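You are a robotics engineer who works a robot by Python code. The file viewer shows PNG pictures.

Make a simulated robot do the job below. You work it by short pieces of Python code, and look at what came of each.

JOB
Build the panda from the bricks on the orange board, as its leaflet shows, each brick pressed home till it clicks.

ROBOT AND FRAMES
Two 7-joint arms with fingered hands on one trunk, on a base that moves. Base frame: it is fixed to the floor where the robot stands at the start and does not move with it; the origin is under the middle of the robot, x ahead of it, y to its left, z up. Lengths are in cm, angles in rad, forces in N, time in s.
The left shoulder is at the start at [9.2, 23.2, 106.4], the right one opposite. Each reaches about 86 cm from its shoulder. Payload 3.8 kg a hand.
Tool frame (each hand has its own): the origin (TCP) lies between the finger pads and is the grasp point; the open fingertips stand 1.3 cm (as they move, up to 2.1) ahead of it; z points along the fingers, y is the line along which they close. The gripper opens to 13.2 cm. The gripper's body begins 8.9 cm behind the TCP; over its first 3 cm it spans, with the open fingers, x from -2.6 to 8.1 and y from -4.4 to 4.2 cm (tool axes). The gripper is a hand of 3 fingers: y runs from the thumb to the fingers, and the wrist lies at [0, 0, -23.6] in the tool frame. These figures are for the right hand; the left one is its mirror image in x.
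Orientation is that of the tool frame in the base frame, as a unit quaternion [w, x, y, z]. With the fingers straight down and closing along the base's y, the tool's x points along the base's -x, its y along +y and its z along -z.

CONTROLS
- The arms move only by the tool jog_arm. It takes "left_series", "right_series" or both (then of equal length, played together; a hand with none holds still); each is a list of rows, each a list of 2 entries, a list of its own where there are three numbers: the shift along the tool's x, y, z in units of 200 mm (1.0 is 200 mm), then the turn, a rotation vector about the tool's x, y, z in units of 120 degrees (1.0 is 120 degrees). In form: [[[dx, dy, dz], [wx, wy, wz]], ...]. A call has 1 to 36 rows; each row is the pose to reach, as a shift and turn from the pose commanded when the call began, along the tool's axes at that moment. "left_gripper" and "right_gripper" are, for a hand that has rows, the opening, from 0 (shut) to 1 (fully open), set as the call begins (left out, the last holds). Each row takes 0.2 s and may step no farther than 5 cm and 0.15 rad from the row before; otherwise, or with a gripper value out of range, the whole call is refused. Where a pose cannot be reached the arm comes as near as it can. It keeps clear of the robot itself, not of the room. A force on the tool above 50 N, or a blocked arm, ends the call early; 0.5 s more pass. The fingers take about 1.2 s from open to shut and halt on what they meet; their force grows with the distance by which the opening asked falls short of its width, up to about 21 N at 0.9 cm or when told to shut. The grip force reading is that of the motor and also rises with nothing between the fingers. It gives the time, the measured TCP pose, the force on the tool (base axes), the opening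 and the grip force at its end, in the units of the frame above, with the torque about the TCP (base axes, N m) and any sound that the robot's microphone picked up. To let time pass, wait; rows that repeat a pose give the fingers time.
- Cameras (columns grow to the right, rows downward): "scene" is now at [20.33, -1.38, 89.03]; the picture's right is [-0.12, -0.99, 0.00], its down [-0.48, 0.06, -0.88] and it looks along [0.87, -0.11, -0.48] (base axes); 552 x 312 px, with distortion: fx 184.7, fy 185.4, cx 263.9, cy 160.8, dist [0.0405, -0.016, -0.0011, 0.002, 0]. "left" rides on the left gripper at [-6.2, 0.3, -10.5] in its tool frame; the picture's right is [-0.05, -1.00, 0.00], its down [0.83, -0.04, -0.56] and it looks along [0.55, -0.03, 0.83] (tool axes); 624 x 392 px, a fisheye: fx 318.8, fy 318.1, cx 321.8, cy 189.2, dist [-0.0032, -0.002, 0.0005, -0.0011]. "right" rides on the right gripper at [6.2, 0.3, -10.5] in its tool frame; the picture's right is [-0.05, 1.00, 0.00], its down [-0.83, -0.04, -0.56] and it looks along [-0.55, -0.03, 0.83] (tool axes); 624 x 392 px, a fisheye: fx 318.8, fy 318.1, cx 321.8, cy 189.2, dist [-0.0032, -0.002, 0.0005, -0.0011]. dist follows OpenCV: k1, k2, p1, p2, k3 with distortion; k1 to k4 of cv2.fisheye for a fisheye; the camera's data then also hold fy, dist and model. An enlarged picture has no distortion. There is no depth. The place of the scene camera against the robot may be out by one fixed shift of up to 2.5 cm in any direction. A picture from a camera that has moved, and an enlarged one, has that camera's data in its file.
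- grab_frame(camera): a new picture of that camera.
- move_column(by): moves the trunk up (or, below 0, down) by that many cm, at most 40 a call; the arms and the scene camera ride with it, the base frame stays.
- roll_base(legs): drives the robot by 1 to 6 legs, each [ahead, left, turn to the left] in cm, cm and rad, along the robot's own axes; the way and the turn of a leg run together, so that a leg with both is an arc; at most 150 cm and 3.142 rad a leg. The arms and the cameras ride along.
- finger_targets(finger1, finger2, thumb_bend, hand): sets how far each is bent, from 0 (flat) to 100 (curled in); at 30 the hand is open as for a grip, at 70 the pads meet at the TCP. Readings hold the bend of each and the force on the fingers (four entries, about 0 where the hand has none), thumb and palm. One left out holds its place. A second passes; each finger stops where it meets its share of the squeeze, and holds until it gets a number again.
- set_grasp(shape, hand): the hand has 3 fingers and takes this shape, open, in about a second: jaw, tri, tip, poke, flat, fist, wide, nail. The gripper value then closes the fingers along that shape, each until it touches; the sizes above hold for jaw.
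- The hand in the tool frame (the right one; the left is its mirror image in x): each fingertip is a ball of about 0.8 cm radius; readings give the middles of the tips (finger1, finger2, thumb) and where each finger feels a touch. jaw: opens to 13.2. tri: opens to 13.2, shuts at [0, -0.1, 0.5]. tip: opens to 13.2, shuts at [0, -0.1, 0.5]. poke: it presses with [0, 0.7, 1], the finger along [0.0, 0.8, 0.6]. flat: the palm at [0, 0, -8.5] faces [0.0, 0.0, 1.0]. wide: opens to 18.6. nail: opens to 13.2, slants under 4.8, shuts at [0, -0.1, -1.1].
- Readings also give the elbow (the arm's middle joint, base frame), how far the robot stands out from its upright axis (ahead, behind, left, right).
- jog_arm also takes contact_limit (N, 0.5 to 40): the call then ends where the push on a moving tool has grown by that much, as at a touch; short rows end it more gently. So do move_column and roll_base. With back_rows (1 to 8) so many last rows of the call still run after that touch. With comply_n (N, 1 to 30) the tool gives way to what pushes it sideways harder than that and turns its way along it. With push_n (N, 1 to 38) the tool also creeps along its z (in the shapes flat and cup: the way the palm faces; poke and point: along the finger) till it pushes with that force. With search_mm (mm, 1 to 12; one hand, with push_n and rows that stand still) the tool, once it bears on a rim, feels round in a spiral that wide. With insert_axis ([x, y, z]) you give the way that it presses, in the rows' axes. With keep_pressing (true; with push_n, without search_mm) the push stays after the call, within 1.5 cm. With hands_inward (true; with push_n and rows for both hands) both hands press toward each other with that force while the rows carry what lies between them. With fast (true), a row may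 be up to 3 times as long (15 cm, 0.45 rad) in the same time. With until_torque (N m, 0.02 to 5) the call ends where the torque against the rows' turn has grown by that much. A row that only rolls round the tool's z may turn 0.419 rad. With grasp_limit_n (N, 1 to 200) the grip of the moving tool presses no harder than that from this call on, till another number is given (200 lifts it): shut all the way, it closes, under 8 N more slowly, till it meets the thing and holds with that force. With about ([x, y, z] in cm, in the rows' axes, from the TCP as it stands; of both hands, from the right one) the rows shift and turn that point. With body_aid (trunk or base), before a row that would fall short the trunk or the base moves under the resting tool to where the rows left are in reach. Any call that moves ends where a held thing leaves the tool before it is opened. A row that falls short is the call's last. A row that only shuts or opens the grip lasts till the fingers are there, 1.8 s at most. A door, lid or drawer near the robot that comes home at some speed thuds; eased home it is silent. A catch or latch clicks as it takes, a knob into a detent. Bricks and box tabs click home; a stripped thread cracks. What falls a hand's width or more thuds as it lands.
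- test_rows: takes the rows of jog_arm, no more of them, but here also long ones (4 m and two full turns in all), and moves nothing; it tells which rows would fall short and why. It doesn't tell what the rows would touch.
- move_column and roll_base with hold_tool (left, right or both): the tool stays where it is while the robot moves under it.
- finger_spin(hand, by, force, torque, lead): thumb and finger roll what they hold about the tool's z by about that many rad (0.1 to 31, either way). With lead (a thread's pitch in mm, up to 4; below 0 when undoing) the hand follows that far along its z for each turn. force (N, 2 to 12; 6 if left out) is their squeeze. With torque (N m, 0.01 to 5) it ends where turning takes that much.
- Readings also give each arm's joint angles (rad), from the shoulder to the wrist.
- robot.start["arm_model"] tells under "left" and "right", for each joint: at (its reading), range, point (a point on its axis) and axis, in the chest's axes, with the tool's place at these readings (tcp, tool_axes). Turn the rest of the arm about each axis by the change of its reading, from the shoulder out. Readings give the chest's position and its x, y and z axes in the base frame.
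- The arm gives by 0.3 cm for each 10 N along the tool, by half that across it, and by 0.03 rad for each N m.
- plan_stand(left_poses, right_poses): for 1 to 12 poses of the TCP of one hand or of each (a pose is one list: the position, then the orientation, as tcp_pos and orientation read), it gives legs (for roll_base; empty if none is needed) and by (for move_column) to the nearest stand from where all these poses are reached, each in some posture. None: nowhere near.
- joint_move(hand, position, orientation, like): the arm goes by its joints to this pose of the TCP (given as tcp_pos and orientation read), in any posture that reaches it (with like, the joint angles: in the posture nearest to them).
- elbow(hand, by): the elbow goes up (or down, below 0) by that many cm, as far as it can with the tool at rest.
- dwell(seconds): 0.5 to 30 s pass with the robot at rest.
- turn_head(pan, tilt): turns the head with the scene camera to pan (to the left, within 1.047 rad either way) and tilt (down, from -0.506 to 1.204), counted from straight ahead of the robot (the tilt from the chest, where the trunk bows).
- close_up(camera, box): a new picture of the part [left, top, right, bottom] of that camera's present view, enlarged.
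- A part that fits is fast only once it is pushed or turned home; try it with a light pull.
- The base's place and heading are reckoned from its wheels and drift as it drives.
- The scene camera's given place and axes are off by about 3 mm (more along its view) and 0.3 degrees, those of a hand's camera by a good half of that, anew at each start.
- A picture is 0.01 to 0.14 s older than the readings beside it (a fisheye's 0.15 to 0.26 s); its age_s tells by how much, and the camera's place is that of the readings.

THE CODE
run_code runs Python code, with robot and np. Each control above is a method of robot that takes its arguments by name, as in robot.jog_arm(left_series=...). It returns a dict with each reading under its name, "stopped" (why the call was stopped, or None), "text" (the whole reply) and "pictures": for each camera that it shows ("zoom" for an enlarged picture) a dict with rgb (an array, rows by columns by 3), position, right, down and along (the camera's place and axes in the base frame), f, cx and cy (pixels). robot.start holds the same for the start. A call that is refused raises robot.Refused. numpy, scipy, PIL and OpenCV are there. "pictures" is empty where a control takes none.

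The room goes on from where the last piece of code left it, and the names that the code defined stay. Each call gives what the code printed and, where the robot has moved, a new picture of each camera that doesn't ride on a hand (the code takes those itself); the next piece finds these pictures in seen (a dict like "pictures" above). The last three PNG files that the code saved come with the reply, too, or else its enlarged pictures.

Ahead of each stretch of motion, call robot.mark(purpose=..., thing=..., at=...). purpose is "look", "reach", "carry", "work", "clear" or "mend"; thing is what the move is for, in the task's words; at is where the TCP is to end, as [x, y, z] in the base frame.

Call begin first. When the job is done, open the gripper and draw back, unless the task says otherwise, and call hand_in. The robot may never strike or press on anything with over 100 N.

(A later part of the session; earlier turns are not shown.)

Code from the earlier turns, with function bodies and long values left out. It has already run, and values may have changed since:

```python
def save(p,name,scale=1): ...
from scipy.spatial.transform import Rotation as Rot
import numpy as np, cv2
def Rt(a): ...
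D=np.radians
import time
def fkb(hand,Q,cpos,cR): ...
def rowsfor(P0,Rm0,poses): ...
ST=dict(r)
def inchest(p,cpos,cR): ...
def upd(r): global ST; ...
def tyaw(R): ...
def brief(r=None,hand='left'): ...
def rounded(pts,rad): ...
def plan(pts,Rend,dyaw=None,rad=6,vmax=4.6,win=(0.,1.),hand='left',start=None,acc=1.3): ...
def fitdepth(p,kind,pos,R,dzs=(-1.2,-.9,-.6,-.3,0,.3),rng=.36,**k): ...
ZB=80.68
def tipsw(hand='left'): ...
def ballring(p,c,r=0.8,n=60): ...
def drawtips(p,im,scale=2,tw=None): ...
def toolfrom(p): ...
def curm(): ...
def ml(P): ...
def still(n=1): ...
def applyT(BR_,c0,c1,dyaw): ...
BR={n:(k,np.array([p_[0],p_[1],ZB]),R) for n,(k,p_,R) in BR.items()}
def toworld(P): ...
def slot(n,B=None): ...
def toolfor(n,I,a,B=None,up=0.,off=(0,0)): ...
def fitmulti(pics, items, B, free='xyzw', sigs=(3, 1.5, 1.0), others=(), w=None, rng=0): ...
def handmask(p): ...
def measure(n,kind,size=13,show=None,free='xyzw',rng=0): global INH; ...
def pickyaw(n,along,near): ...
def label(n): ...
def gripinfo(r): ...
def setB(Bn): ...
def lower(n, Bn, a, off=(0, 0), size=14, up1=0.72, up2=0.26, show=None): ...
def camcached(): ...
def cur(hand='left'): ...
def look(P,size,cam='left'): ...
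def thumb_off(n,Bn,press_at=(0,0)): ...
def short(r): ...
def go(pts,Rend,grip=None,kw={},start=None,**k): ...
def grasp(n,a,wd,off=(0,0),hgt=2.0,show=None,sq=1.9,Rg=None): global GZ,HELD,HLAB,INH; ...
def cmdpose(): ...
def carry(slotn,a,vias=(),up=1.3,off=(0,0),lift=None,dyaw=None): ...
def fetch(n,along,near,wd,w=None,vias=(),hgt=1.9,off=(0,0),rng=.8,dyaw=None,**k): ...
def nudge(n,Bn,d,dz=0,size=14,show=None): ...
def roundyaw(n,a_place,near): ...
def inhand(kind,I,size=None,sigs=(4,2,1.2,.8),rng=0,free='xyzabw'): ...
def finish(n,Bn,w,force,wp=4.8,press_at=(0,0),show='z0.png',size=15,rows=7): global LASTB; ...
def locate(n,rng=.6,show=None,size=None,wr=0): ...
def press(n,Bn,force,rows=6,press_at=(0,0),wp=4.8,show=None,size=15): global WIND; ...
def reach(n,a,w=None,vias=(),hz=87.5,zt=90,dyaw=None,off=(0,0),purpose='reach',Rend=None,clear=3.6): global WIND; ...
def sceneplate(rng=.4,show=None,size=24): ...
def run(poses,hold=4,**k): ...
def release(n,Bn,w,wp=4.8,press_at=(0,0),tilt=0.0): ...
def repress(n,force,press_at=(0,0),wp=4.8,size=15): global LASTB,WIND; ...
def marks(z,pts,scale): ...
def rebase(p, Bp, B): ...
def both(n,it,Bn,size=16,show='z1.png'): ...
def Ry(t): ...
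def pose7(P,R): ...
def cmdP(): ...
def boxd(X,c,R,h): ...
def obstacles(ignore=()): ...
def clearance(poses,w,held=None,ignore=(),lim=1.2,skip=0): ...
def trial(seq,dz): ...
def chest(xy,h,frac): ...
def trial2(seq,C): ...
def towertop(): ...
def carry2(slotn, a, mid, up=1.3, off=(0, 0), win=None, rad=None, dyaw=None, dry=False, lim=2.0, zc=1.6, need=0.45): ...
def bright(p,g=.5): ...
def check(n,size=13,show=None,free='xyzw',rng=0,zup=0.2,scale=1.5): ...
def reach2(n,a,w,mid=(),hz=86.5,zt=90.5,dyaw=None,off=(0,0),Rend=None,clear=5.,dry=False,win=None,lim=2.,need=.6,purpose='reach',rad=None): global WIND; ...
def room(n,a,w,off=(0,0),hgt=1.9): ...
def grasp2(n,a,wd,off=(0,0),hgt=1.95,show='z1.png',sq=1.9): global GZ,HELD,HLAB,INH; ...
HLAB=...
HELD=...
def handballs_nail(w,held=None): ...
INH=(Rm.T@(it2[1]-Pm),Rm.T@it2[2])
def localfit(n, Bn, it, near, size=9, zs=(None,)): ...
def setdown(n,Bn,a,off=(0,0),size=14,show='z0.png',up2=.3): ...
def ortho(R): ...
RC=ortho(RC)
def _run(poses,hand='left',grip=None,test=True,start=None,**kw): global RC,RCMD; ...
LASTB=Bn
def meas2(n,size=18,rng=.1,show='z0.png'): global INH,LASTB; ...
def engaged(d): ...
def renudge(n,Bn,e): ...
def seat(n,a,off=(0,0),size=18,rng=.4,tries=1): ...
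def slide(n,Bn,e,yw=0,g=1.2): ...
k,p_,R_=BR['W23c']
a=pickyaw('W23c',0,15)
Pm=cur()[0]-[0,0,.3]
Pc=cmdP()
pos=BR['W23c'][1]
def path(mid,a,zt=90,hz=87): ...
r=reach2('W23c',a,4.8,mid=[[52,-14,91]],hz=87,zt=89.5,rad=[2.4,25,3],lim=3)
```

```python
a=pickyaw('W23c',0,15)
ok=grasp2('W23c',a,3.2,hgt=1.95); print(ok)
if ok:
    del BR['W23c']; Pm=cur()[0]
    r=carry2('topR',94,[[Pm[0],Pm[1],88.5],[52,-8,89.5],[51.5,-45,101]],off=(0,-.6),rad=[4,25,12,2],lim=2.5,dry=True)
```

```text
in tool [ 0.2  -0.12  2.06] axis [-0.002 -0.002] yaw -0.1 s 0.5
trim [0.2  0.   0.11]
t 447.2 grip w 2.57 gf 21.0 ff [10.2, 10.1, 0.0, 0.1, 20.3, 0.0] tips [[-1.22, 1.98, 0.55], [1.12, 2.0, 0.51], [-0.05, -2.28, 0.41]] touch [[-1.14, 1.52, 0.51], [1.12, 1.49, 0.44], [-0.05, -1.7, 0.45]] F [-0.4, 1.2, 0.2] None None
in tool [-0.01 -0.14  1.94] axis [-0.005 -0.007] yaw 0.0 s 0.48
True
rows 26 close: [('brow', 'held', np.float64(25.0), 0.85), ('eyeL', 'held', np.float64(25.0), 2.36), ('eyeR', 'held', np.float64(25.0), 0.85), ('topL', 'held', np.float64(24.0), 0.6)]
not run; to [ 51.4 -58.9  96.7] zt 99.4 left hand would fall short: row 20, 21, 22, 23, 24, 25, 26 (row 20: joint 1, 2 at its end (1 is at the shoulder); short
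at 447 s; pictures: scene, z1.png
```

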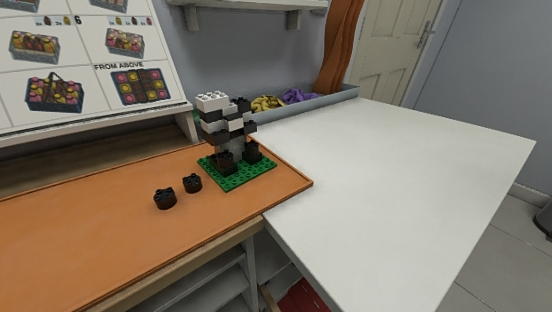

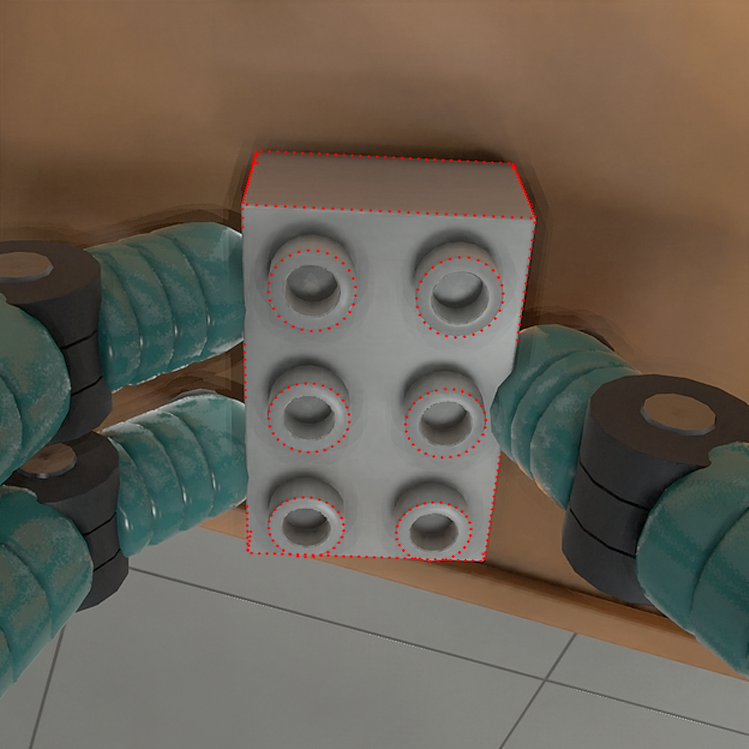

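```python
brief()
Pt,Rtg=toolfor('topR',INH,D(94),up=1.3,off=(0,-.6)); st=cmdpose(); Pm=st[0]
def cpath(mid,rad,win=None,vmax=4.6):
    pts=[list(p) for p in mid]+[[Pt[0],Pt[1],99.9],Pt]; L=rounded([Pm]+pts,2)[1][-1]
    return plan(pts,Rtg,rad=rad,win=win or (3/L,1-3./L),acc=.9,start=st,vmax=vmax)
c0=[Pm[0],Pm[1],88.5]
for mid,rad in (([c0,[52,-8,89.5],[51.5,-45,101]],[4,25,12,2]),([c0,[55,0,89],[53,-45,101]],[4,25,12,2]),([c0,[57,10,88],[56,-30,89],[52,-46,101]],[4,15,12,6,2]),([c0,[48,-10,88],[47,-36,88],[50,-46,101]],[4,25,8,6,2]),([c0,[53,-10,94],[51.5,-45,101]],[4,25,12,2])):
    for win in (None,(.03,.5),(.5,.95)):
        ps_=cpath(mid,rad,win); t=robot.test_rows(left_series=rowsfor(*st,ps_))['text']; print(mid[1:],win,len(ps_),t.split('\n')[0][:300])
```

```text
t 447.2 P [41.25 28.66 82.83] yaw 15.74 zax [-0.002  0.002] F [-0.4, 1.2, 0.2] T [0.01, -0.02, 0.0] w 2.57 gf 21.0 q [1.02, 2.21, -2.56, 1.57, 0.08, 0.51, -2.47] el [34.36, 12.59, 130.61] ch [2.45, -29.04, 117.51]
   tips [[-1.22, 1.98, 0.55], [1.12, 2.0, 0.51], [-0.05, -2.28, 0.41]] ff [10.2, 10.1, 0.0, 0.1, 20.3, 0.0] stopped: None
   extra {'left_mean force': [0.16, 0.23, 0.47], 'left_touch': [[-1.14, 1.52, 0.51], [1.12, 1.49, 0.44], [-0.05, -1.7, 0.45]], 'right_mean force': [0.08, -0.01, 0.12], "left joints allow a turn about the tool's z of": [0.524, -5.934], 'stops so far': 1}
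[[52, -8, 89.5], [51.5, -45, 101]] None 26 left hand would fall short: row 20, 21, 22, 23, 24, 25, 26 (row 20: joint 1, 2 at its end (1 is at the shoulder); short by 4.1 cm and 0.052 rad; another posture of the arm reaches the last pose; with body_aid the robot looks for a place from which the rows are in reach)
[[52, -8, 89.5], [51.5, -45, 101]] (0.03, 0.5) 27 left hand would fall short: row 21, 22, 23, 24, 25, 26, 27 (row 21: joint 1, 2 at its end (1 is at the shoulder); short by 4.3 cm and 0.0 rad; another posture of the arm reaches the last pose; with body_aid the robot looks for a place from which the rows are in reach)
[[52, -8, 89.5], [51.5, -45, 101]] (0.5, 0.95) 27 left hand would fall short: row 20, 21, 22, 23, 24, 25, 26, 27 (row 20: joint 1, 2 at its end (1 is at the shoulder); short by 0.4 cm and 0.017 rad; another posture of the arm reaches the last pose; with body_aid the robot looks for a place from which the rows are in reach)
[[55, 0, 89], [53, -45, 101]] None 27 left hand would fall short: row 20, 21, 22, 23, 24, 25, 26, 27 (row 20: joint 1, 2 at its end (1 is at the shoulder); short by 0.5 cm and 0.0 rad; another posture of the arm reaches the last pose; with body_aid the robot looks for a place from which the rows are in reach)
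[[55, 0, 89], [53, -45, 101]] (0.03, 0.5) 27 left hand would fall short: row 21, 22, 23, 24, 25, 26, 27 (row 21: joint 1, 2 at its end (1 is at the shoulder); short by 4.3 cm and 0.0 rad; another posture of the arm reaches the last pose; with body_aid the robot looks for a place from which the rows are in reach)
[[55, 0, 89], [53, -45, 101]] (0.5, 0.95) 28 left hand would fall short: row 21, 22, 23, 24, 25, 26, 27, 28 (row 21: joint 1, 2 at its end (1 is at the shoulder); short by 1.1 cm and 0.035 rad; another posture of the arm reaches the last pose; with body_aid the robot looks for a place from which the rows are in reach)
[[57, 10, 88], [56, -30, 89], [52, -46, 101]] None 27 left hand would fall short: row 20, 21, 22, 23, 24, 25, 26, 27 (row 20: joint 1, 2 at its end (1 is at the shoulder); short by 1.6 cm and 0.017 rad; another posture of the arm reaches the last pose; with body_aid the robot looks for a place from which the rows are in reach)
[[57, 10, 88], [56, -30, 89], [52, -46, 101]] (0.03, 0.5) 28 left hand would fall short: row 21, 22, 23, 24, 25, 26, 27, 28 (row 21: joint 1, 2 at its end (1 is at the shoulder); short by 2.1 cm and 0.0 rad; another posture of the arm reaches the last pose; with body_aid the robot looks for a place from which the rows are in reach)
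[[57, 10, 88], [56, -30, 89], [52, -46, 101]] (0.5, 0.95) 28 left hand would fall short: row 21, 22, 23, 24, 25, 26, 27, 28 (row 21: joint 1, 2 at its end (1 is at the shoulder); short by 2.1 cm and 0.07 rad; another posture of the arm reaches the last pose; with body_aid the robot looks for a place from which the rows are in reach)
[[48, -10, 88], [47, -36, 88], [50, -46, 101]] None 27 left hand would fall short: row 19, 20, 21, 22, 23, 24, 25, 26, 27 (row 19: joint 1, 2 at its end (1 is at the shoulder); short by 1.6 cm and 0.017 rad; another posture of the arm reaches the last pose; with body_aid the robot looks for a place from which the rows are in reach)
[[48, -10, 88], [47, -36, 88], [50, -46, 101]] (0.03, 0.5) 28 left hand would fall short: row 20, 21, 22, 23, 24, 25, 26, 27, 28 (row 20: joint 1, 2 at its end (1 is at the shoulder); short by 1.9 cm and 0.0 rad; another posture of the arm reaches the last pose; with body_aid the robot looks for a place from which the rows are in reach)
[[48, -10, 88], [47, -36, 88], [50, -46, 101]] (0.5, 0.95) 28 left hand would fall short: row 20, 21, 22, 23, 24, 25, 26, 27, 28 (row 20: joint 1, 2 at its end (1 is at the shoulder); short by 3.3 cm and 0.122 rad; another posture of the arm reaches the last pose; with body_aid the robot looks for a place from which the rows are in reach)
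[[53, -10, 94], [51.5, -45, 101]] None 26 left hand would fall short: row 20, 21, 22, 23, 24, 25, 26 (row 20: joint 1, 2 at its end (1 is at the shoulder); short by 3.9 cm and 0.052 rad; another posture of the arm reaches the last pose; with body_aid the robot looks for a place from which the rows are in reach)
[[53, -10, 94], [51.5, -45, 101]] (0.03, 0.5) 27 left hand would fall short: row 21, 22, 23, 24, 25, 26, 27 (row 21: joint 1, 2 at its end (1 is at the shoulder); short by 4.1 cm and 0.0 rad; another posture of the arm reaches the last pose; with body_aid the robot looks for a place from which the rows are in reach)
[[53, -10, 94], [51.5, -45, 101]] (0.5, 0.95) 27 left hand would fall short: row 21, 22, 23, 24, 25, 26, 27 (row 21: joint 1, 2 at its end (1 is at the shoulder); short by 4.1 cm and 0.14 rad; another posture of the arm reaches the last pose; with body_aid the robot looks for a place from which the rows are in reach)
at 447 s; pictures: scene
```

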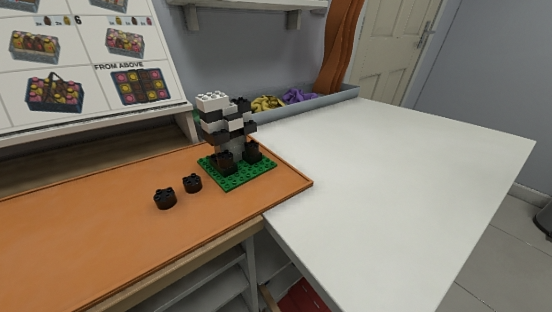

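```python
from scipy.optimize import least_squares
AM=robot.start['arm_model']['left']; RNG=np.array(AM['range'])
def FK(q):
    R=np.eye(3); t=np.zeros(3); pts=[]
    for i in range(7):
        p=np.array(AM['point'][i]); ax=np.array(AM['axis'][i]); ax=ax/np.linalg.norm(ax); pts.append(R@p+t)
        Ri=Rot.from_rotvec(ax*(q[i]-AM['at'][i])).as_matrix(); t=R@(p-Ri@p)+t; R=R@Ri
    Cp=np.array(ST['chest position']); CR=np.array(ST['chest axes']).T
    return Cp+CR@(R@np.array(AM['tcp'])+t),ortho(CR@R@np.array(AM['tool_axes']).T),np.array([Cp+CR@p for p in pts])
def IK(P,R,like,w=.3):
    f=lambda q:np.r_[FK(q)[0]-P,30*Rot.from_matrix(FK(q)[1]@R.T).as_rotvec(),w*(q-like)]
    return least_squares(f,np.clip(like,RNG[:,0]+.03,RNG[:,1]-.03),bounds=(RNG[:,0]+.02,RNG[:,1]-.02)).x
q0=np.array(ST['left_joint angles']); P_,R_,pts=FK(q0); print(np.round(P_,2),np.round(Pm,2),np.round(R_-RC,2).max(),np.round(pts,1))
qa=IK(Pm+[0,0,7],RC,q0); print(np.round(qa,2))
for end,like in (([49,-44,102],[1.5,1.1,-1.25,1.75,-1.55,1.52,1.8]),([45,-25,98],[1.3,1.7,-1.35,2.2,-1.7,1.3,1.5]),([51.4,-58.9,102],[1.67,.63,-1.25,1.15,-1.5,1.6,1.68])):
    qb=IK(np.array(end,float),Rt(D(94)),np.array(like)); print(end,np.round(qb,2))
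    for s in np.linspace(0,1,9):
        P_,R_,pts=FK(qa+(qb-qa)*s); print('  ',np.round(P_,1),'lean',round(np.degrees(np.arccos(-R_[2,2]))),'elbow',np.round(pts[3],0))
```

```text
[41.42 28.54 82.77] [41.27 28.66 82.75] -0.0 [[ 15.3 -17.2 117.2]
 [ 21.1 -13.4 117.8]
 [ 25.   -6.  122.5]
 [ 34.7  12.8 130.9]
 [ 37.7  19.4 124.1]
 [ 41.5  28.5 106.4]
 [ 41.4  28.5 100.9]]
[ 0.76  2.37 -2.27  1.64 -0.06  0.62 -2.36]
[49, -44, 102] [ 1.62  1.15 -1.17  1.88 -1.41  1.63  1.88]
   [41.3 28.7 89.7] lean 0 elbow [ 32.  11. 136.]
   [46.  16.2 84.5] lean 15 elbow [ 36.  12. 132.]
   [48.5  4.1 82.4] lean 27 elbow [ 40.  11. 129.]
   [49.3 -6.5 82.7] lean 35 elbow [ 43.   9. 126.]
   [ 49.5 -15.4  84.5] lean 37 elbow [ 47.   5. 124.]
   [ 49.6 -23.2  87.3] lean 33 elbow [ 50.   1. 122.]
   [ 49.8 -30.3  91. ] lean 25 elbow [ 52.  -4. 122.]
   [ 49.8 -37.2  95.8] lean 14 elbow [ 53.  -9. 122.]
   [ 49. -44. 102.] lean 0 elbow [ 53. -14. 123.]
[45, -25, 98] [ 1.45  1.79 -1.23  2.46 -1.39  1.37  1.79]
   [41.3 28.7 89.7] lean 0 elbow [ 32.  11. 136.]
   [44.1 16.8 85.9] lean 14 elbow [ 34.  12. 134.]
   [44.9  6.  84.9] lean 25 elbow [ 36.  12. 132.]
   [44.4 -2.9 85.8] lean 33 elbow [ 38.  11. 130.]
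   [43.3 -9.6 87.6] lean 35 elbow [ 40.  11. 129.]
   [ 42.5 -14.4  89.8] lean 33 elbow [ 42.   9. 128.]
   [ 42.5 -18.   92.1] lean 26 elbow [ 43.   8. 127.]
   [ 43.4 -21.4  94.6] lean 15 elbow [ 45.   6. 127.]
   [ 45. -25.  98.] lean 0 elbow [ 47.   4. 127.]
[51.4, -58.9, 102] [ 1.75  0.69 -1.23  1.21 -1.49  1.66  1.68]
   [41.3 28.7 89.7] lean 0 elbow [ 32.  11. 136.]
   [48.1 17.5 83.5] lean 13 elbow [ 37.  12. 131.]
   [53.1  5.4 80.2] lean 23 elbow [ 42.  10. 126.]
   [56.5 -6.6 79.4] lean 28 elbow [ 47.   6. 122.]
   [ 58.6 -18.4  80.7] lean 29 elbow [ 51.  -0. 120.]
   [ 59.4 -29.9  83.9] lean 25 elbow [ 53.  -7. 119.]
   [ 58.6 -40.7  88.8] lean 19 elbow [ 54. -15. 119.]
   [ 56.  -50.5  95. ] lean 10 elbow [ 53. -22. 120.]
   [ 51.4 -58.9 102. ] lean 0 elbow [ 50. -29. 123.]
at 447 s; pictures: none, as the robot has not moved
```

```python
M=np.array([48.,-10,97]); poses=plan([[Pm[0],Pm[1],91],M],Rt(D(70)),rad=[5],win=(.08,1),acc=.9,start=st)
clearance(poses,2.6,held=(HELD,INH),lim=3,skip=1)
robot.mark(purpose='carry',thing=HLAB,at=ml(Pt-[0,0,1.3]))
r=run(poses,start=st,hold=0)
if r:
    brief(r); qa=np.array(r['left_joint angles'])
    for end,like in (([49,-42,102],[1.5,1.15,-1.25,1.85,-1.55,1.55,1.8]),([47,-30,101],[1.4,1.5,-1.3,2.2,-1.6,1.45,1.6])):
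        qb=IK(np.array(end,float),Rt(D(94)),np.array(like)); print(end,np.round(qb,2))
        for s in np.linspace(0,1,9):
            P_,R_,pts=FK(qa+(qb-qa)*s); print('  ',np.round(P_,1),'lean',round(np.degrees(np.arccos(min(1,-R_[2,2])))),'elbow',np.round(pts[3],0))
    print(robot.test_rows(left_series=rowsfor(cur()[0],RC,plan([[51.4,-48,102],[Pt[0],Pt[1],100],Pt],Rtg,rad=[10,2],start=(cur()[0],RC))))['text'][:250])
```

```text
rows 15 close: []
NOT RUN left hand would fall short: row 8, 9, 10, 11, 12, 13, 14, 15 (row 8: joint 2 at its end (1 is at the shoulder); short by 4.0 cm and 0.105 rad; another posture of the arm reaches the last pose; with body_aid the robot looks for a place from which the rows are in reach)
left fingertips at the last pose, as now bent (base frame): [[46.6, -8.1, 96.6], [45.8, -10.4, 96.6], [50.2, -10.7, 96.7]]
at 447 s; pictures: scene
```

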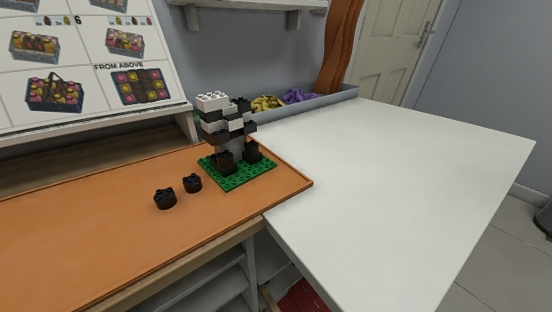

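```python
def FKn(q):
    P,R,p=FK(q); return P,R,p
def manifold(P,R,q_seed,j1s):
    out=[]; q=q_seed.copy()
    for j1 in j1s:
        def f(x):
            a=FK(np.r_[j1,x]); return np.r_[a[0]-P,30*Rot.from_matrix(a[1]@R.T).as_rotvec()]
        s=least_squares(f,q[1:]); 
        if s.cost<1e-3: q=np.r_[j1,s.x]; out.append((q.copy(),FK(q)[2][3]))
    return out
seed=q0
for P,a_ in (([41.3,28.7,88],16),([46,16,89],30),([50,4,89.5],42),([52,-8,90],55),([52,-20,93],66),([52,-32,97],76)):
    seed=IK(np.array(P,float),Rt(D(a_)),seed,w=.05); j=seed[0]
    m=manifold(np.array(P,float),Rt(D(a_)),seed,np.arange(j,-1.2,-.3))[::-1]+manifold(np.array(P,float),Rt(D(a_)),seed,np.arange(j+.3,2.3,.3))
    print(P,a_)
    for q,e in m: print('   ',np.round(q,2),np.round(e),'OUT '+str(np.where((q<RNG[:,0])|(q>RNG[:,1]))[0]+1) if ((q<RNG[:,0])|(q>RNG[:,1])).any() else '')
```

```text
[41.3, 28.7, 88] 16
    [-0.99  2.19 -1.15  1.65  1.11  0.89 -3.1 ] [ 44.   5. 129.] OUT [7]
    [-0.69  2.17 -1.36  1.66  0.99  0.82 -3.05] [ 43.   6. 131.] OUT [7]
    [-0.39  2.16 -1.58  1.66  0.86  0.76 -2.99] [ 42.   7. 132.] 
    [-0.09  2.17 -1.8   1.66  0.72  0.7  -2.91] [ 40.   8. 133.] 
    [ 0.21  2.2  -2.    1.65  0.55  0.65 -2.8 ] [ 38.   9. 134.] 
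    [ 0.51  2.25 -2.19  1.64  0.31  0.61 -2.63] [ 36.  10. 134.] 
    [ 0.81  2.33 -2.33  1.63 -0.04  0.59 -2.38] [ 33.  12. 135.] 
    [ 1.11  2.47 -2.39  1.61 -0.5   0.65 -2.04] [ 28.  14. 134.] 
    [ 1.41  2.65 -2.37  1.6  -0.97  0.83 -1.75] [ 22.  16. 130.] OUT [2]
    [ 1.71  2.84 -2.26  1.58 -1.35  1.12 -1.61] [ 17.  18. 124.] OUT [2]
    [ 2.01  3.01 -2.09  1.57 -1.67  1.43 -1.59] [ 14.  17. 116.] OUT [2]
[46, 16, 89] 30
    [-1.2   2.65 -1.    1.97  1.41  1.   -2.86] [ 49.  -9. 128.] OUT [1 2]
    [-0.9   2.55 -1.08  1.98  1.21  0.78 -2.79] [ 47.  -6. 133.] 
    [-0.6   2.47 -1.19  1.99  0.98  0.61 -2.65] [ 44.  -3. 136.] 
    [-0.3   2.43 -1.34  2.    0.69  0.49 -2.44] [ 41.   1. 138.] 
    [ 0.    2.4  -1.5   2.    0.31  0.42 -2.14] [ 38.   3. 139.] 
    [ 0.3   2.41 -1.67  2.   -0.12  0.4  -1.77] [ 36.   6. 139.] 
    [ 0.6   2.43 -1.83  1.99 -0.55  0.45 -1.43] [ 32.   9. 138.] 
    [ 0.9   2.48 -1.98  1.99 -0.89  0.57 -1.17] [ 29.  12. 137.] 
    [ 1.2   2.57 -2.08  1.98 -1.15  0.74 -1.  ] [ 25.  14. 134.] OUT [2]
    [ 1.5   2.68 -2.15  1.97 -1.37  0.96 -0.9 ] [ 21.  17. 129.] OUT [2]
    [ 1.8   2.82 -2.15  1.96 -1.57  1.23 -0.87] [ 18.  18. 122.] OUT [2]
    [ 2.1   2.97 -2.1   1.95 -1.76  1.53 -0.9 ] [ 16.  17. 114.] OUT [2]
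[50, 4, 89.5] 42
    [-1.05  2.98 -0.93  2.13  1.42  0.93 -2.41] [ 47. -20. 131.] OUT [2]
    [-0.75  2.8  -0.9   2.14  1.16  0.62 -2.28] [ 45. -14. 137.] OUT [2]
    [-0.45  2.64 -0.95  2.15  0.71  0.39 -1.94] [ 42.  -7. 140.] OUT [2]
    [-0.15  2.52 -1.05  2.16 -0.01  0.31 -1.31] [ 40.  -1. 141.] 
    [ 0.15  2.45 -1.2   2.17 -0.62  0.37 -0.77] [ 37.   3. 140.] 
    [ 0.45  2.41 -1.37  2.18 -0.96  0.48 -0.5 ] [ 35.   7. 139.] 
    [ 0.75  2.39 -1.56  2.18 -1.16  0.61 -0.36] [ 33.  10. 137.] 
    [ 1.05  2.41 -1.75  2.18 -1.31  0.74 -0.28] [ 31.  12. 135.] 
    [ 1.35  2.44 -1.93  2.17 -1.43  0.9  -0.24] [ 29.  15. 131.] 
    [ 1.65  2.52 -2.08  2.16 -1.54  1.08 -0.22] [ 27.  17. 127.] 
    [ 1.95  2.63 -2.19  2.15 -1.65  1.3  -0.23] [ 25.  18. 121.] OUT [2]
    [ 2.25  2.78 -2.24  2.14 -1.79  1.57 -0.27] [ 23.  18. 114.] OUT [2]
[52, -8, 90] 55
    [-1.1   3.43 -0.91  2.18  1.53  1.12 -1.88] [ 41. -33. 127.] OUT [2]
    [-0.8   3.17 -0.72  2.19  1.28  0.71 -1.8 ] [ 42. -26. 136.] OUT [2]
    [-0.5   2.84 -0.61  2.21  0.62  0.34 -1.28] [ 41. -14. 141.] OUT [2]
    [-0.2   2.55 -0.61  2.22 -0.68  0.35 -0.1 ] [ 40.  -4. 141.] 
    [ 0.1   2.36 -0.73  2.24 -1.13  0.55  0.26] [ 39.   3. 138.] 
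    [ 0.4   2.26 -0.93  2.25 -1.29  0.7   0.36] [ 38.   7. 136.] 
    [ 0.7   2.21 -1.16  2.26 -1.38  0.81  0.4 ] [ 38.   9. 134.] 
    [ 1.    2.18 -1.42  2.27 -1.44  0.9   0.42] [ 37.  11. 132.] 
    [ 1.3   2.18 -1.67  2.27 -1.5   0.98  0.43] [ 37.  12. 130.] 
    [ 1.6   2.2  -1.92  2.26 -1.56  1.06  0.44] [ 36.  13. 128.] 
    [ 1.9   2.24 -2.16  2.26 -1.61  1.17  0.43] [ 36.  14. 125.] 
    [ 2.2   2.33 -2.37  2.24 -1.68  1.31  0.42] [ 35.  15. 122.] 
[52, -20, 93] 66
    [-1.18  3.89 -1.11  2.15  1.58  1.46 -1.3 ] [ 31. -41. 120.] OUT [1 2]
    [-0.88  3.71 -0.81  2.16  1.4   1.11 -1.27] [ 32. -38. 129.] OUT [2]
    [-0.58  3.34 -0.5   2.18  1.    0.64 -1.04] [ 35. -29. 139.] OUT [2]
    [-0.28  2.55 -0.12  2.19 -0.91  0.58  0.64] [ 41.  -6. 141.] 
    [ 0.32  1.81 -0.3   2.23 -1.48  1.3   0.99] [ 44.   8. 124.] 
    [ 0.62  1.87 -0.64  2.25 -1.46  1.24  0.99] [ 44.   7. 126.] 
    [ 0.92  1.88 -0.96  2.27 -1.46  1.22  0.98] [ 44.   7. 127.] 
    [ 1.22  1.89 -1.28  2.27 -1.48  1.2   0.98] [ 44.   7. 127.] 
    [ 1.52  1.89 -1.6   2.28 -1.49  1.19  0.98] [ 44.   7. 127.] 
    [ 1.82  1.89 -1.91  2.27 -1.51  1.18  0.98] [ 44.   7. 128.] 
    [ 2.12  1.88 -2.23  2.26 -1.52  1.16  0.98] [ 44.   6. 128.] 
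[52, -32, 97] 76
    [-1.16  2.31  1.28  1.96 -1.3   1.24  1.28] [ 48.  -4. 129.] OUT [1]
    [-0.86  2.37  0.92  1.97 -1.18  1.11  1.24] [ 47.  -5. 133.] 
    [-0.56  2.55  0.5   1.98 -0.95  0.89  1.1 ] [ 44.  -9. 138.] 
    [ 0.94  1.3  -0.53  2.09 -1.59  1.8   1.41] [ 51.  -3. 114.] 
    [ 1.24  1.48 -0.96  2.1  -1.48  1.55  1.4 ] [ 51.  -2. 121.] 
    [ 1.54  1.53 -1.34  2.11 -1.43  1.41  1.39] [ 51.  -2. 125.] 
    [ 1.84  1.54 -1.71  2.11 -1.38  1.28  1.36] [ 50.  -3. 129.] 
    [ 2.14  1.5  -2.08  2.11 -1.32  1.15  1.33] [ 49.  -4. 132.]
at 447 s; pictures: none, as the robot has not moved
```

```python
M=np.array([52.,-8,90.5]); poses=plan([[Pm[0],Pm[1],88.5],M],Rt(D(55)),rad=[4],win=(.08,1),acc=.9,start=st)
clearance(poses,2.6,held=(HELD,INH),lim=3,skip=1)
robot.mark(purpose='carry',thing=HLAB,at=ml(Pt-[0,0,1.3]))
r=run(poses,start=st,hold=0)
if r:
    brief(r); qa=np.array(r['left_joint angles'])
    for end,like in (([49,-42,102],[1.5,1.15,-1.25,1.85,-1.55,1.55,1.8]),([47,-30,101],[1.4,1.5,-1.3,2.2,-1.6,1.45,1.6])):
        qb=IK(np.array(end,float),Rt(D(94)),np.array(like)); print(end,np.round(qb,2))
        for s in np.linspace(0,1,9):
            P_,R_,pts=FK(qa+(qb-qa)*s); print('  ',np.round(P_,1),'lean',round(np.degrees(np.arccos(min(1,-R_[2,2])))),'elbow',np.round(pts[3],0))
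    print(robot.test_rows(left_series=rowsfor(cur()[0],RC,plan([[51.4,-46,102],[Pt[0],Pt[1],100],Pt],Rtg,rad=[10,2],start=(cur()[0],RC))))['text'][:250])
```

```text
rows 14 close: []
t 450.5 P [52.13 -7.93 90.56] yaw 54.92 zax [ 0.003 -0.001] F [0.7, -0.3, -0.9] T [-0.03, 0.0, 0.01] w 2.56 gf 21.2 q [-0.18, 2.56, -0.63, 2.22, -0.64, 0.36, -0.14] el [39.87, -3.55, 140.92] ch [2.33, -29.0, 117.47]
   tips [[-1.22, 1.98, 0.55], [1.12, 2.0, 0.51], [-0.05, -2.28, 0.41]] ff [10.3, 10.2, 0.1, 0.1, 20.5, 0.1] stopped: None
   extra {'left_touch': [[-1.23, 1.51, 0.51], [1.12, 1.55, 0.5], [-0.06, -1.76, 0.36]], "left joints allow a turn about the tool's z of": [3.316, -3.142], 'stops so far': 1}
[49, -42, 102] [ 1.6   1.21 -1.16  1.93 -1.4   1.62  1.88]
   [51.9 -7.9 90.5] lean 0 elbow [ 40.  -4. 141.]
   [ 51.8 -10.6  90.8] lean 8 elbow [ 39.   2. 139.]
   [ 51.4 -14.1  90.8] lean 15 elbow [ 40.   6. 135.]
   [ 50.9 -18.2  90.9] lean 20 elbow [ 42.   8. 130.]
   [ 50.4 -22.8  91.4] lean 23 elbow [ 44.   8. 126.]
   [ 50.  -27.7  92.6] lean 23 elbow [ 47.   5. 123.]
   [ 49.6 -32.6  94.6] lean 19 elbow [ 50.   0. 121.]
   [ 49.4 -37.4  97.7] lean 11 elbow [ 52.  -6. 121.]
   [ 49. -42. 102.] lean 0 elbow [ 53. -12. 124.]
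[47, -30, 101] [ 1.53  1.61 -1.18  2.29 -1.33  1.49  1.82]
   [51.9 -7.9 90.5] lean 0 elbow [ 40.  -4. 141.]
   [ 50.6 -10.3  91.3] lean 7 elbow [ 39.   1. 140.]
   [ 49.1 -13.1  91.9] lean 13 elbow [ 38.   5. 138.]
   [ 47.8 -16.1  92.6] lean 17 elbow [ 39.   7. 135.]
   [ 46.7 -19.1  93.4] lean 19 elbow [ 41.   8. 131.]
   [ 45.9 -22.   94.5] lean 19 elbow [ 43.   8. 129.]
   [ 45.7 -24.7  96. ] lean 16 elbow [ 45.   6. 126.]
   [ 46.1 -27.4  98.1] lean 9 elbow [ 48.   3. 126.]
   [ 47. -30. 101.] lean 0 elbow [ 49.  -0. 126.]
every row is in reach
left fingertips at the last pose, as now bent (base frame): [[49.3, -57.9, 96.3], [49.5, -60.3, 96.3], [53.6, -58.7, 96.4]]
at 450 s; pictures: scene
```

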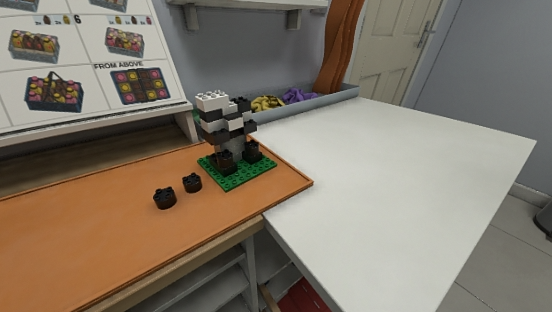

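```python
E=np.array([50.,-44,102.]); like=IK(E,Rtg,np.array([1.5,1.1,-1.25,1.8,-1.5,1.55,1.8])); print(np.round(like,2))
ps_=[FK(qa+(like-qa)*s)[:2] for s in np.linspace(0,1,15)]
if clearance(ps_,2.6,held=(HELD,INH),lim=6)>2:
    p7=pose7(E,Rtg)
    r=upd(robot.joint_move(hand='left',position=p7[:3],orientation=p7[3:],like=[float(x) for x in like])); brief(r)
    RC=ortho(Rtg)
    if not r['stopped'] and r['left_grip_force']>6:
        st=(cmdP(),RC); poses=plan([[Pt[0],Pt[1],100.2],Pt],Rtg,rad=[2],acc=.9,start=st)
        if clearance(poses,2.6,held=(HELD,INH),lim=2)>.45:
            r=run(poses,start=st); short(r); time.sleep(.3)
            Bn,it,d=meas2('topR',rng=.4)
```

```text
[ 1.62  1.15 -1.18  1.84 -1.42  1.64  1.86]
rows 15 close: []
t 455.4 P [ 50.02 -44.09 101.99] yaw 94.3 zax [0.008 0.009] F [0.1, -0.2, -0.1] T [-0.01, -0.01, 0.02] w 2.56 gf 21.4 q [1.6, 1.14, -1.15, 1.84, -1.43, 1.66, 1.86] el [53.19, -14.57, 122.92] ch [2.29, -28.96, 117.49]
   tips [[-1.22, 1.98, 0.55], [1.12, 2.0, 0.51], [-0.05, -2.28, 0.41]] ff [10.2, 10.1, 0.0, 0.1, 20.5, 0.1] stopped: None
   extra {'left_touch': [[-1.26, 1.51, 0.45], [1.12, 1.49, 0.48], [0.0, -1.76, 0.46]], 'stops so far': 1}
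rows 9 close: [('brow', 'held', np.float64(8.0), 0.85), ('eyeR', 'held', np.float64(8.0), 0.85), ('topL', 'held', np.float64(7.0), 0.6)]
t 458.3 P [51.5, -58.77, 96.64] q [1.66, 0.66, -1.25, 1.22, -1.57, 1.6, 1.69] F [-0.2, 0.0, -0.5] w 2.56 gf 20.9
in tool [-0.03 -0.14  1.92] axis [-0.005  0.005] yaw 0.1 s 0.54
plate [ 49.87 -56.22  80.77] 4.38 s 0.57 | brick-slot [ 0.086 -0.366  1.033] yaw -0.19 tilt [-0.014 -0.003]
both: s 0.58 0.59 0.44 hand only [ 0.088 -0.371  1.04 ] | brick-slot [ 0.083 -0.355  1.062] yaw -0.12 tilt [-0.014 -0.005] base tilt [0.001 0.002]
at 458 s; pictures: scene, z0.png, z1.png
```

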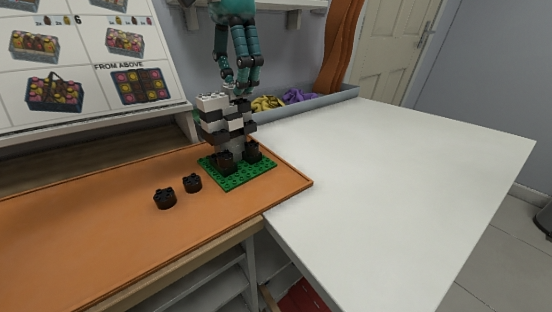

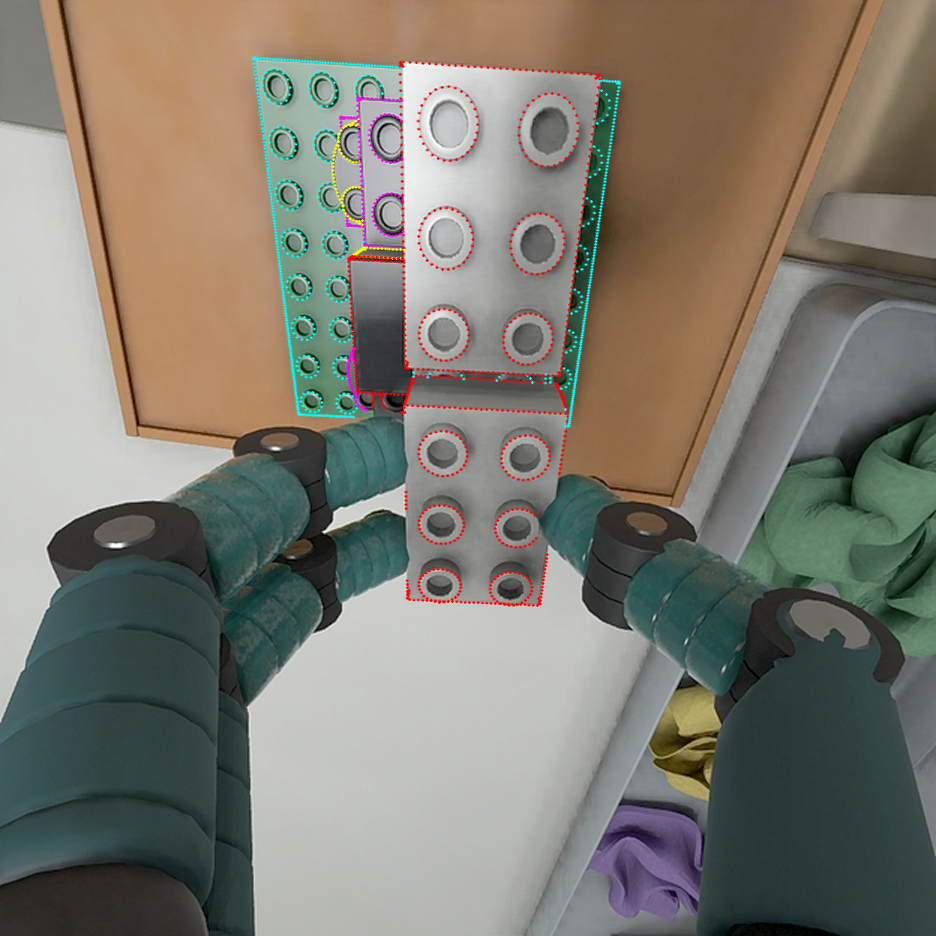

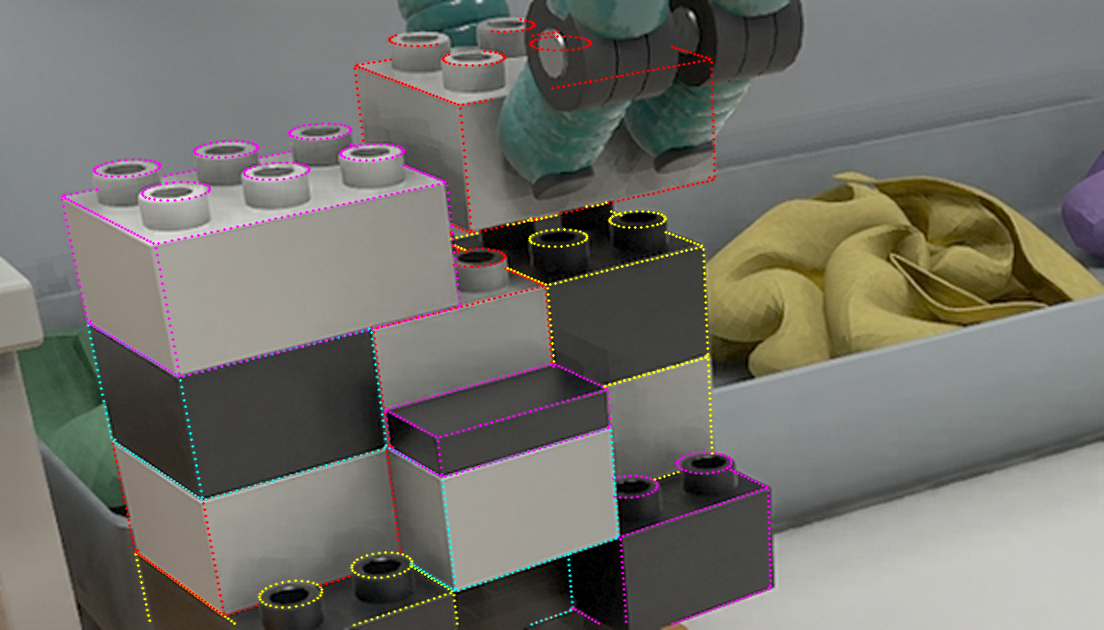

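```python
def seat(n,a,off=(0,0),size=18,rng=.4,tries=1,fresh=True):
    if ST['left_grip_force']<3: print('LOST'); return False
    Bn,it,d=meas2(n,size,rng)
    if np.abs(d[:2]).max()>1.6 or np.linalg.norm(ST['left_contact_force'])>3: print('TOO FAR OFF'); return False
    Pm,Rm=cur(); P2,R2=toolfor(n,INH,D(a),B=Bn,up=0); o=Bn[2]@np.array([off[0],off[1],0]); f=o*.15
    poses=[(P2+o+.4*(Pm-P2-o)*[1,1,0]+[0,0,.95],R2),(P2+o+[0,0,.8],R2),(P2+f*1.5+[0,0,.66],R2),(P2+f+[0,0,.48],R2),(P2+f+[0,0,.29],R2)]
    r=run(poses); print('set down F',r.get('left_mean force'))
    Bn,it,d=meas2(n,size)
    for _ in range(tries):
        if engaged(d) or d[2]>.7 or np.abs(d[:2]).max()>.4: break
        F=Bn[2].T@np.array(ST.get('left_mean force',ST['left_contact_force'])); e=d.copy()
        e[:2]=d[:2]+np.clip(d[:2]*.6,-.05,.05)-.05*F[:2]
        o=np.array(off,float); on=o/max(np.linalg.norm(o),1e-9); push=F[:2]@on
        if push>1 and d[:2]@on<.05: print('rubs its neighbour'); renudge(n,Bn,e); Bn,it,d=meas2(n,size)
        else: print('slide by',np.round(-e[:2],2)); Bn,it,d=slide(n,Bn,e,g=1.)
    return engaged(d)
print(seat('topR',94,off=(0,-.15),rng=.1))
```

```text
in tool [-0.03 -0.15  1.92] axis [-0.005  0.006] yaw 0.0 s 0.54
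plate [ 49.87 -56.21  80.77] 4.38 s 0.57 | brick-slot [ 0.089 -0.372  1.031] yaw -0.13 tilt [-0.015 -0.003]
both: s 0.58 0.59 0.44 hand only [ 0.087 -0.372  1.037] | brick-slot [ 0.079 -0.356  1.062] yaw -0.13 tilt [-0.013 -0.005] base tilt [0.    0.002]
set down F [-0.02, 0.13, 0.0]
in tool [-0.04 -0.14  1.91] axis [-0.004  0.007] yaw 0.0 s 0.51
plate [ 49.81 -56.13  80.84] 4.23 s 0.57 | brick-slot [-0.253 -0.052  0.548] yaw 0.37 tilt [0.001 0.004]
both: s 0.59 0.6 0.48 hand only [-0.241 -0.06   0.474] | brick-slot [-0.249 -0.05   0.489] yaw 0.27 tilt [0.002 0.001] base tilt [0.002 0.003]
slide by [0.3  0.09]
slide F [-1.75, -0.39, 3.9]
in tool [-0.04 -0.12  1.89] axis [0.001 0.008] yaw 0.1 s 0.49
plate [ 49.76 -56.14  80.72] 4.28 s 0.55 | brick-slot [ 0.024 -0.023  0.38 ] yaw 0.22 tilt [ 0.003 -0.002]
both: s 0.57 0.59 0.48 hand only [ 0.029 -0.03   0.335] | brick-slot [ 0.017 -0.011  0.357] yaw 0.23 tilt [ 0.002 -0.005] base tilt [0.006 0.001]
True
at 462 s; pictures: scene, z0.png, z1.png
```

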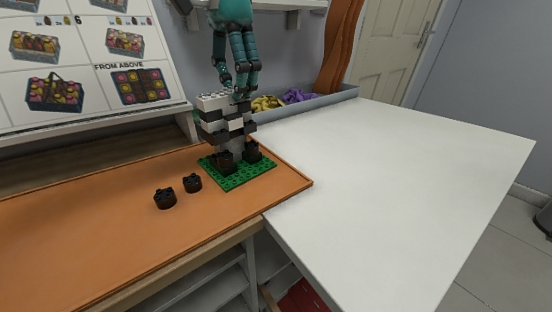

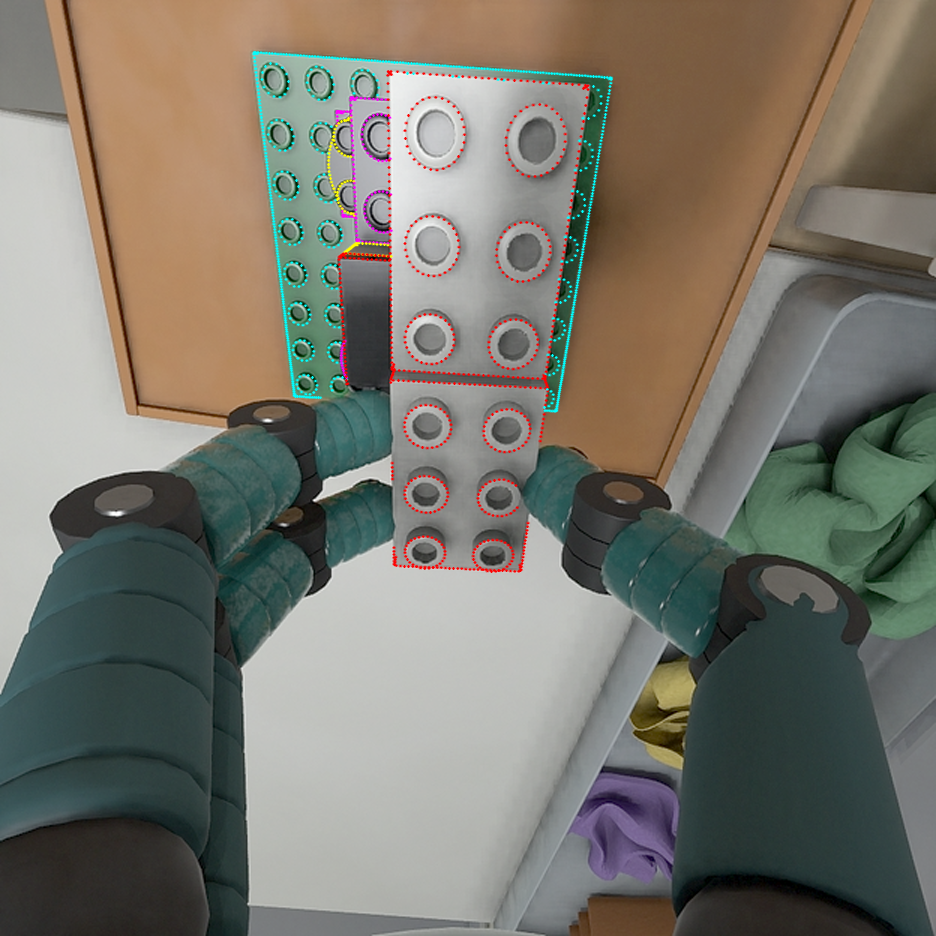

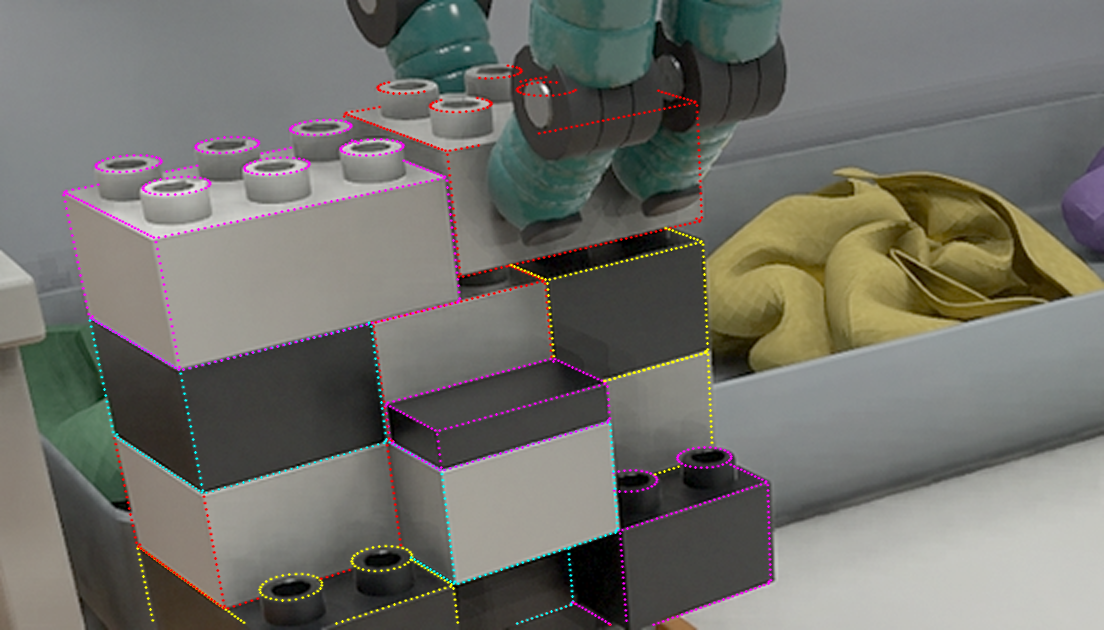

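```python
LAT=[-.003,.012,0]
finish('topR',LASTB,4.8,30,size=18)
save(bright(look(slot('snout')[1]+[0,0,1],28,'scene'),.7),'z2.png',2)
```

```text
released w 4.78 F [0.6, -0.4, -0.3]
plate [ 49.94 -56.13  80.78] 4.26 s 0.58 | brick-slot [ 0.018 -0.026  0.346] yaw 0.14 tilt [0. 0.] s 0.42
t 467.3 e [-0.02  0.14  0.  ] heard click F [0.4, -2.0, 30.9] mean [0.96, -2.78, 27.54] ff [0.0, 0.0, 0.1, 0.0, 31.7, 0.0] touch [None, None, [-0.11, -3.19, 0.98]] None
plate [ 49.81 -56.18  80.73] 4.16 s 0.58 | brick-slot [ 0.015 -0.006  0.013] yaw 0.28 tilt [0. 0.] s 0.4
HOME
at 467 s; pictures: scene, z0.png, z2.png
```

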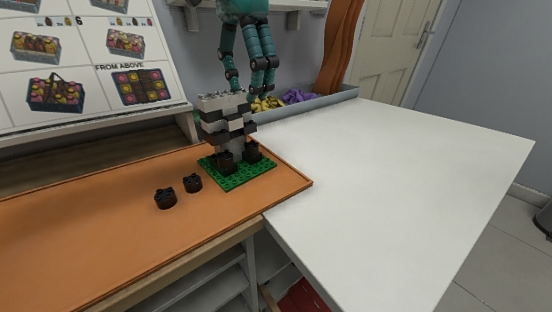

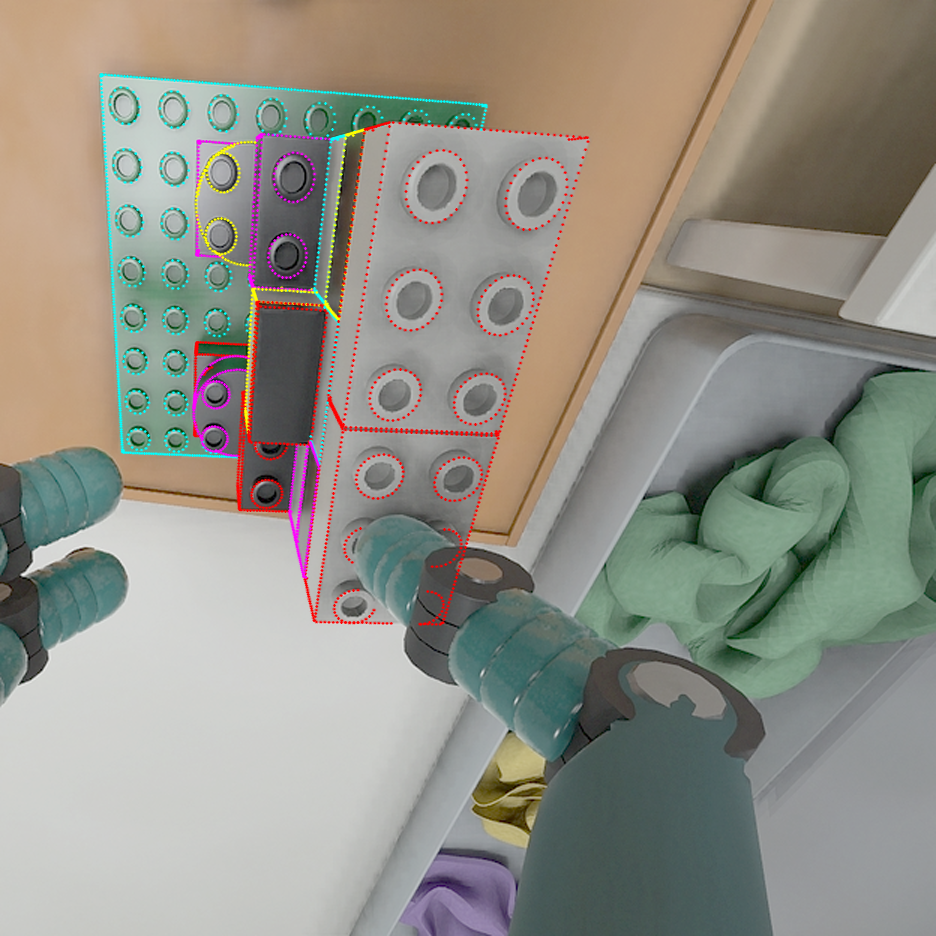

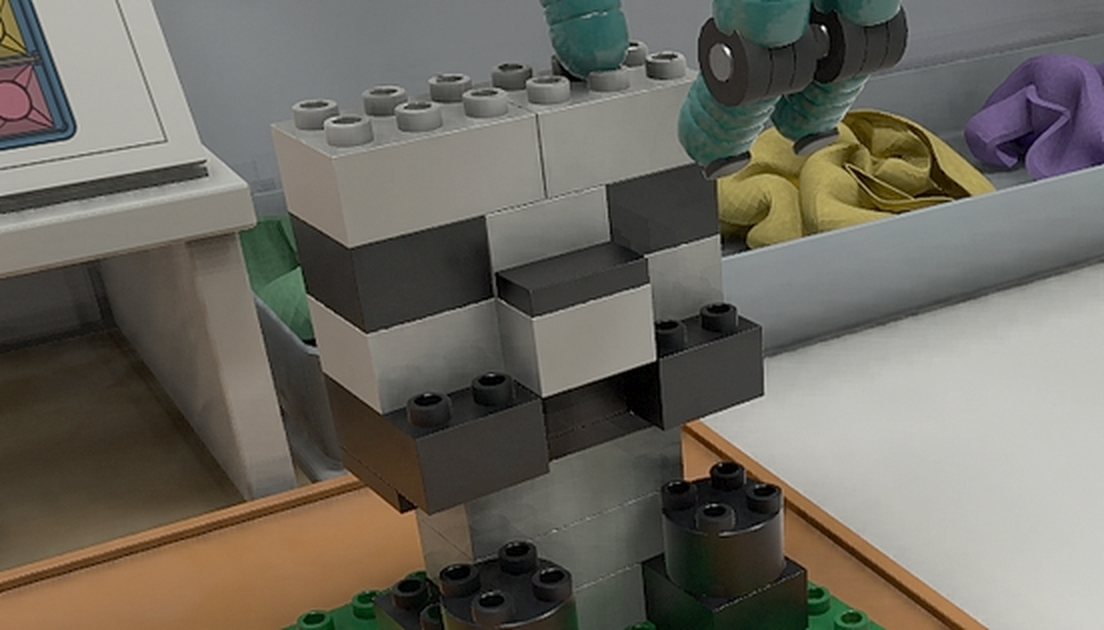

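```python
a=roundyaw('Rb',94,100); print(np.degrees(a)); room('Rb',a,4.8,off=(0,.15))
r=reach2('Rb',a,4.8,hz=86,zt=101,rad=[2.4,3],lim=2.5,off=(-.8,.15))
if r:
    s=locate('Rb',rng=.6,show='z1.png',wr=.07); a=roundyaw('Rb',94,100); print(np.degrees(a)); room('Rb',a,4.8,off=(0,.15)); save(camcached(),'z2.png',1.5)
    save(bright(look(BR['Rb'][1]+[0,0,9],40,'scene'),.7),'z0.png',2)
```

```text
99.40456077795336
rows 4 close: [('Rb', 'tip', np.float64(2.5), 0.65)]
rows 11 close: [('Rb', 'tip', np.float64(10.0), 2.1)]
t 470.4 P [47.79, -45.48, 85.98] q [1.35, 0.99, -1.27, 1.84, -1.72, 1.42, 2.01] F [0.7, -0.1, -0.2] w 4.75 gf 0.0
Rb [ 47.79 -46.05  80.8 ] moved [-0.1   0.14  0.12] yaw 99.2 s 0.58
99.08502584453217
rows 4 close: [('Rb', 'tip', np.float64(2.0), 0.65)]
at 470 s; pictures: scene, z1.png, z2.png, z0.png
```

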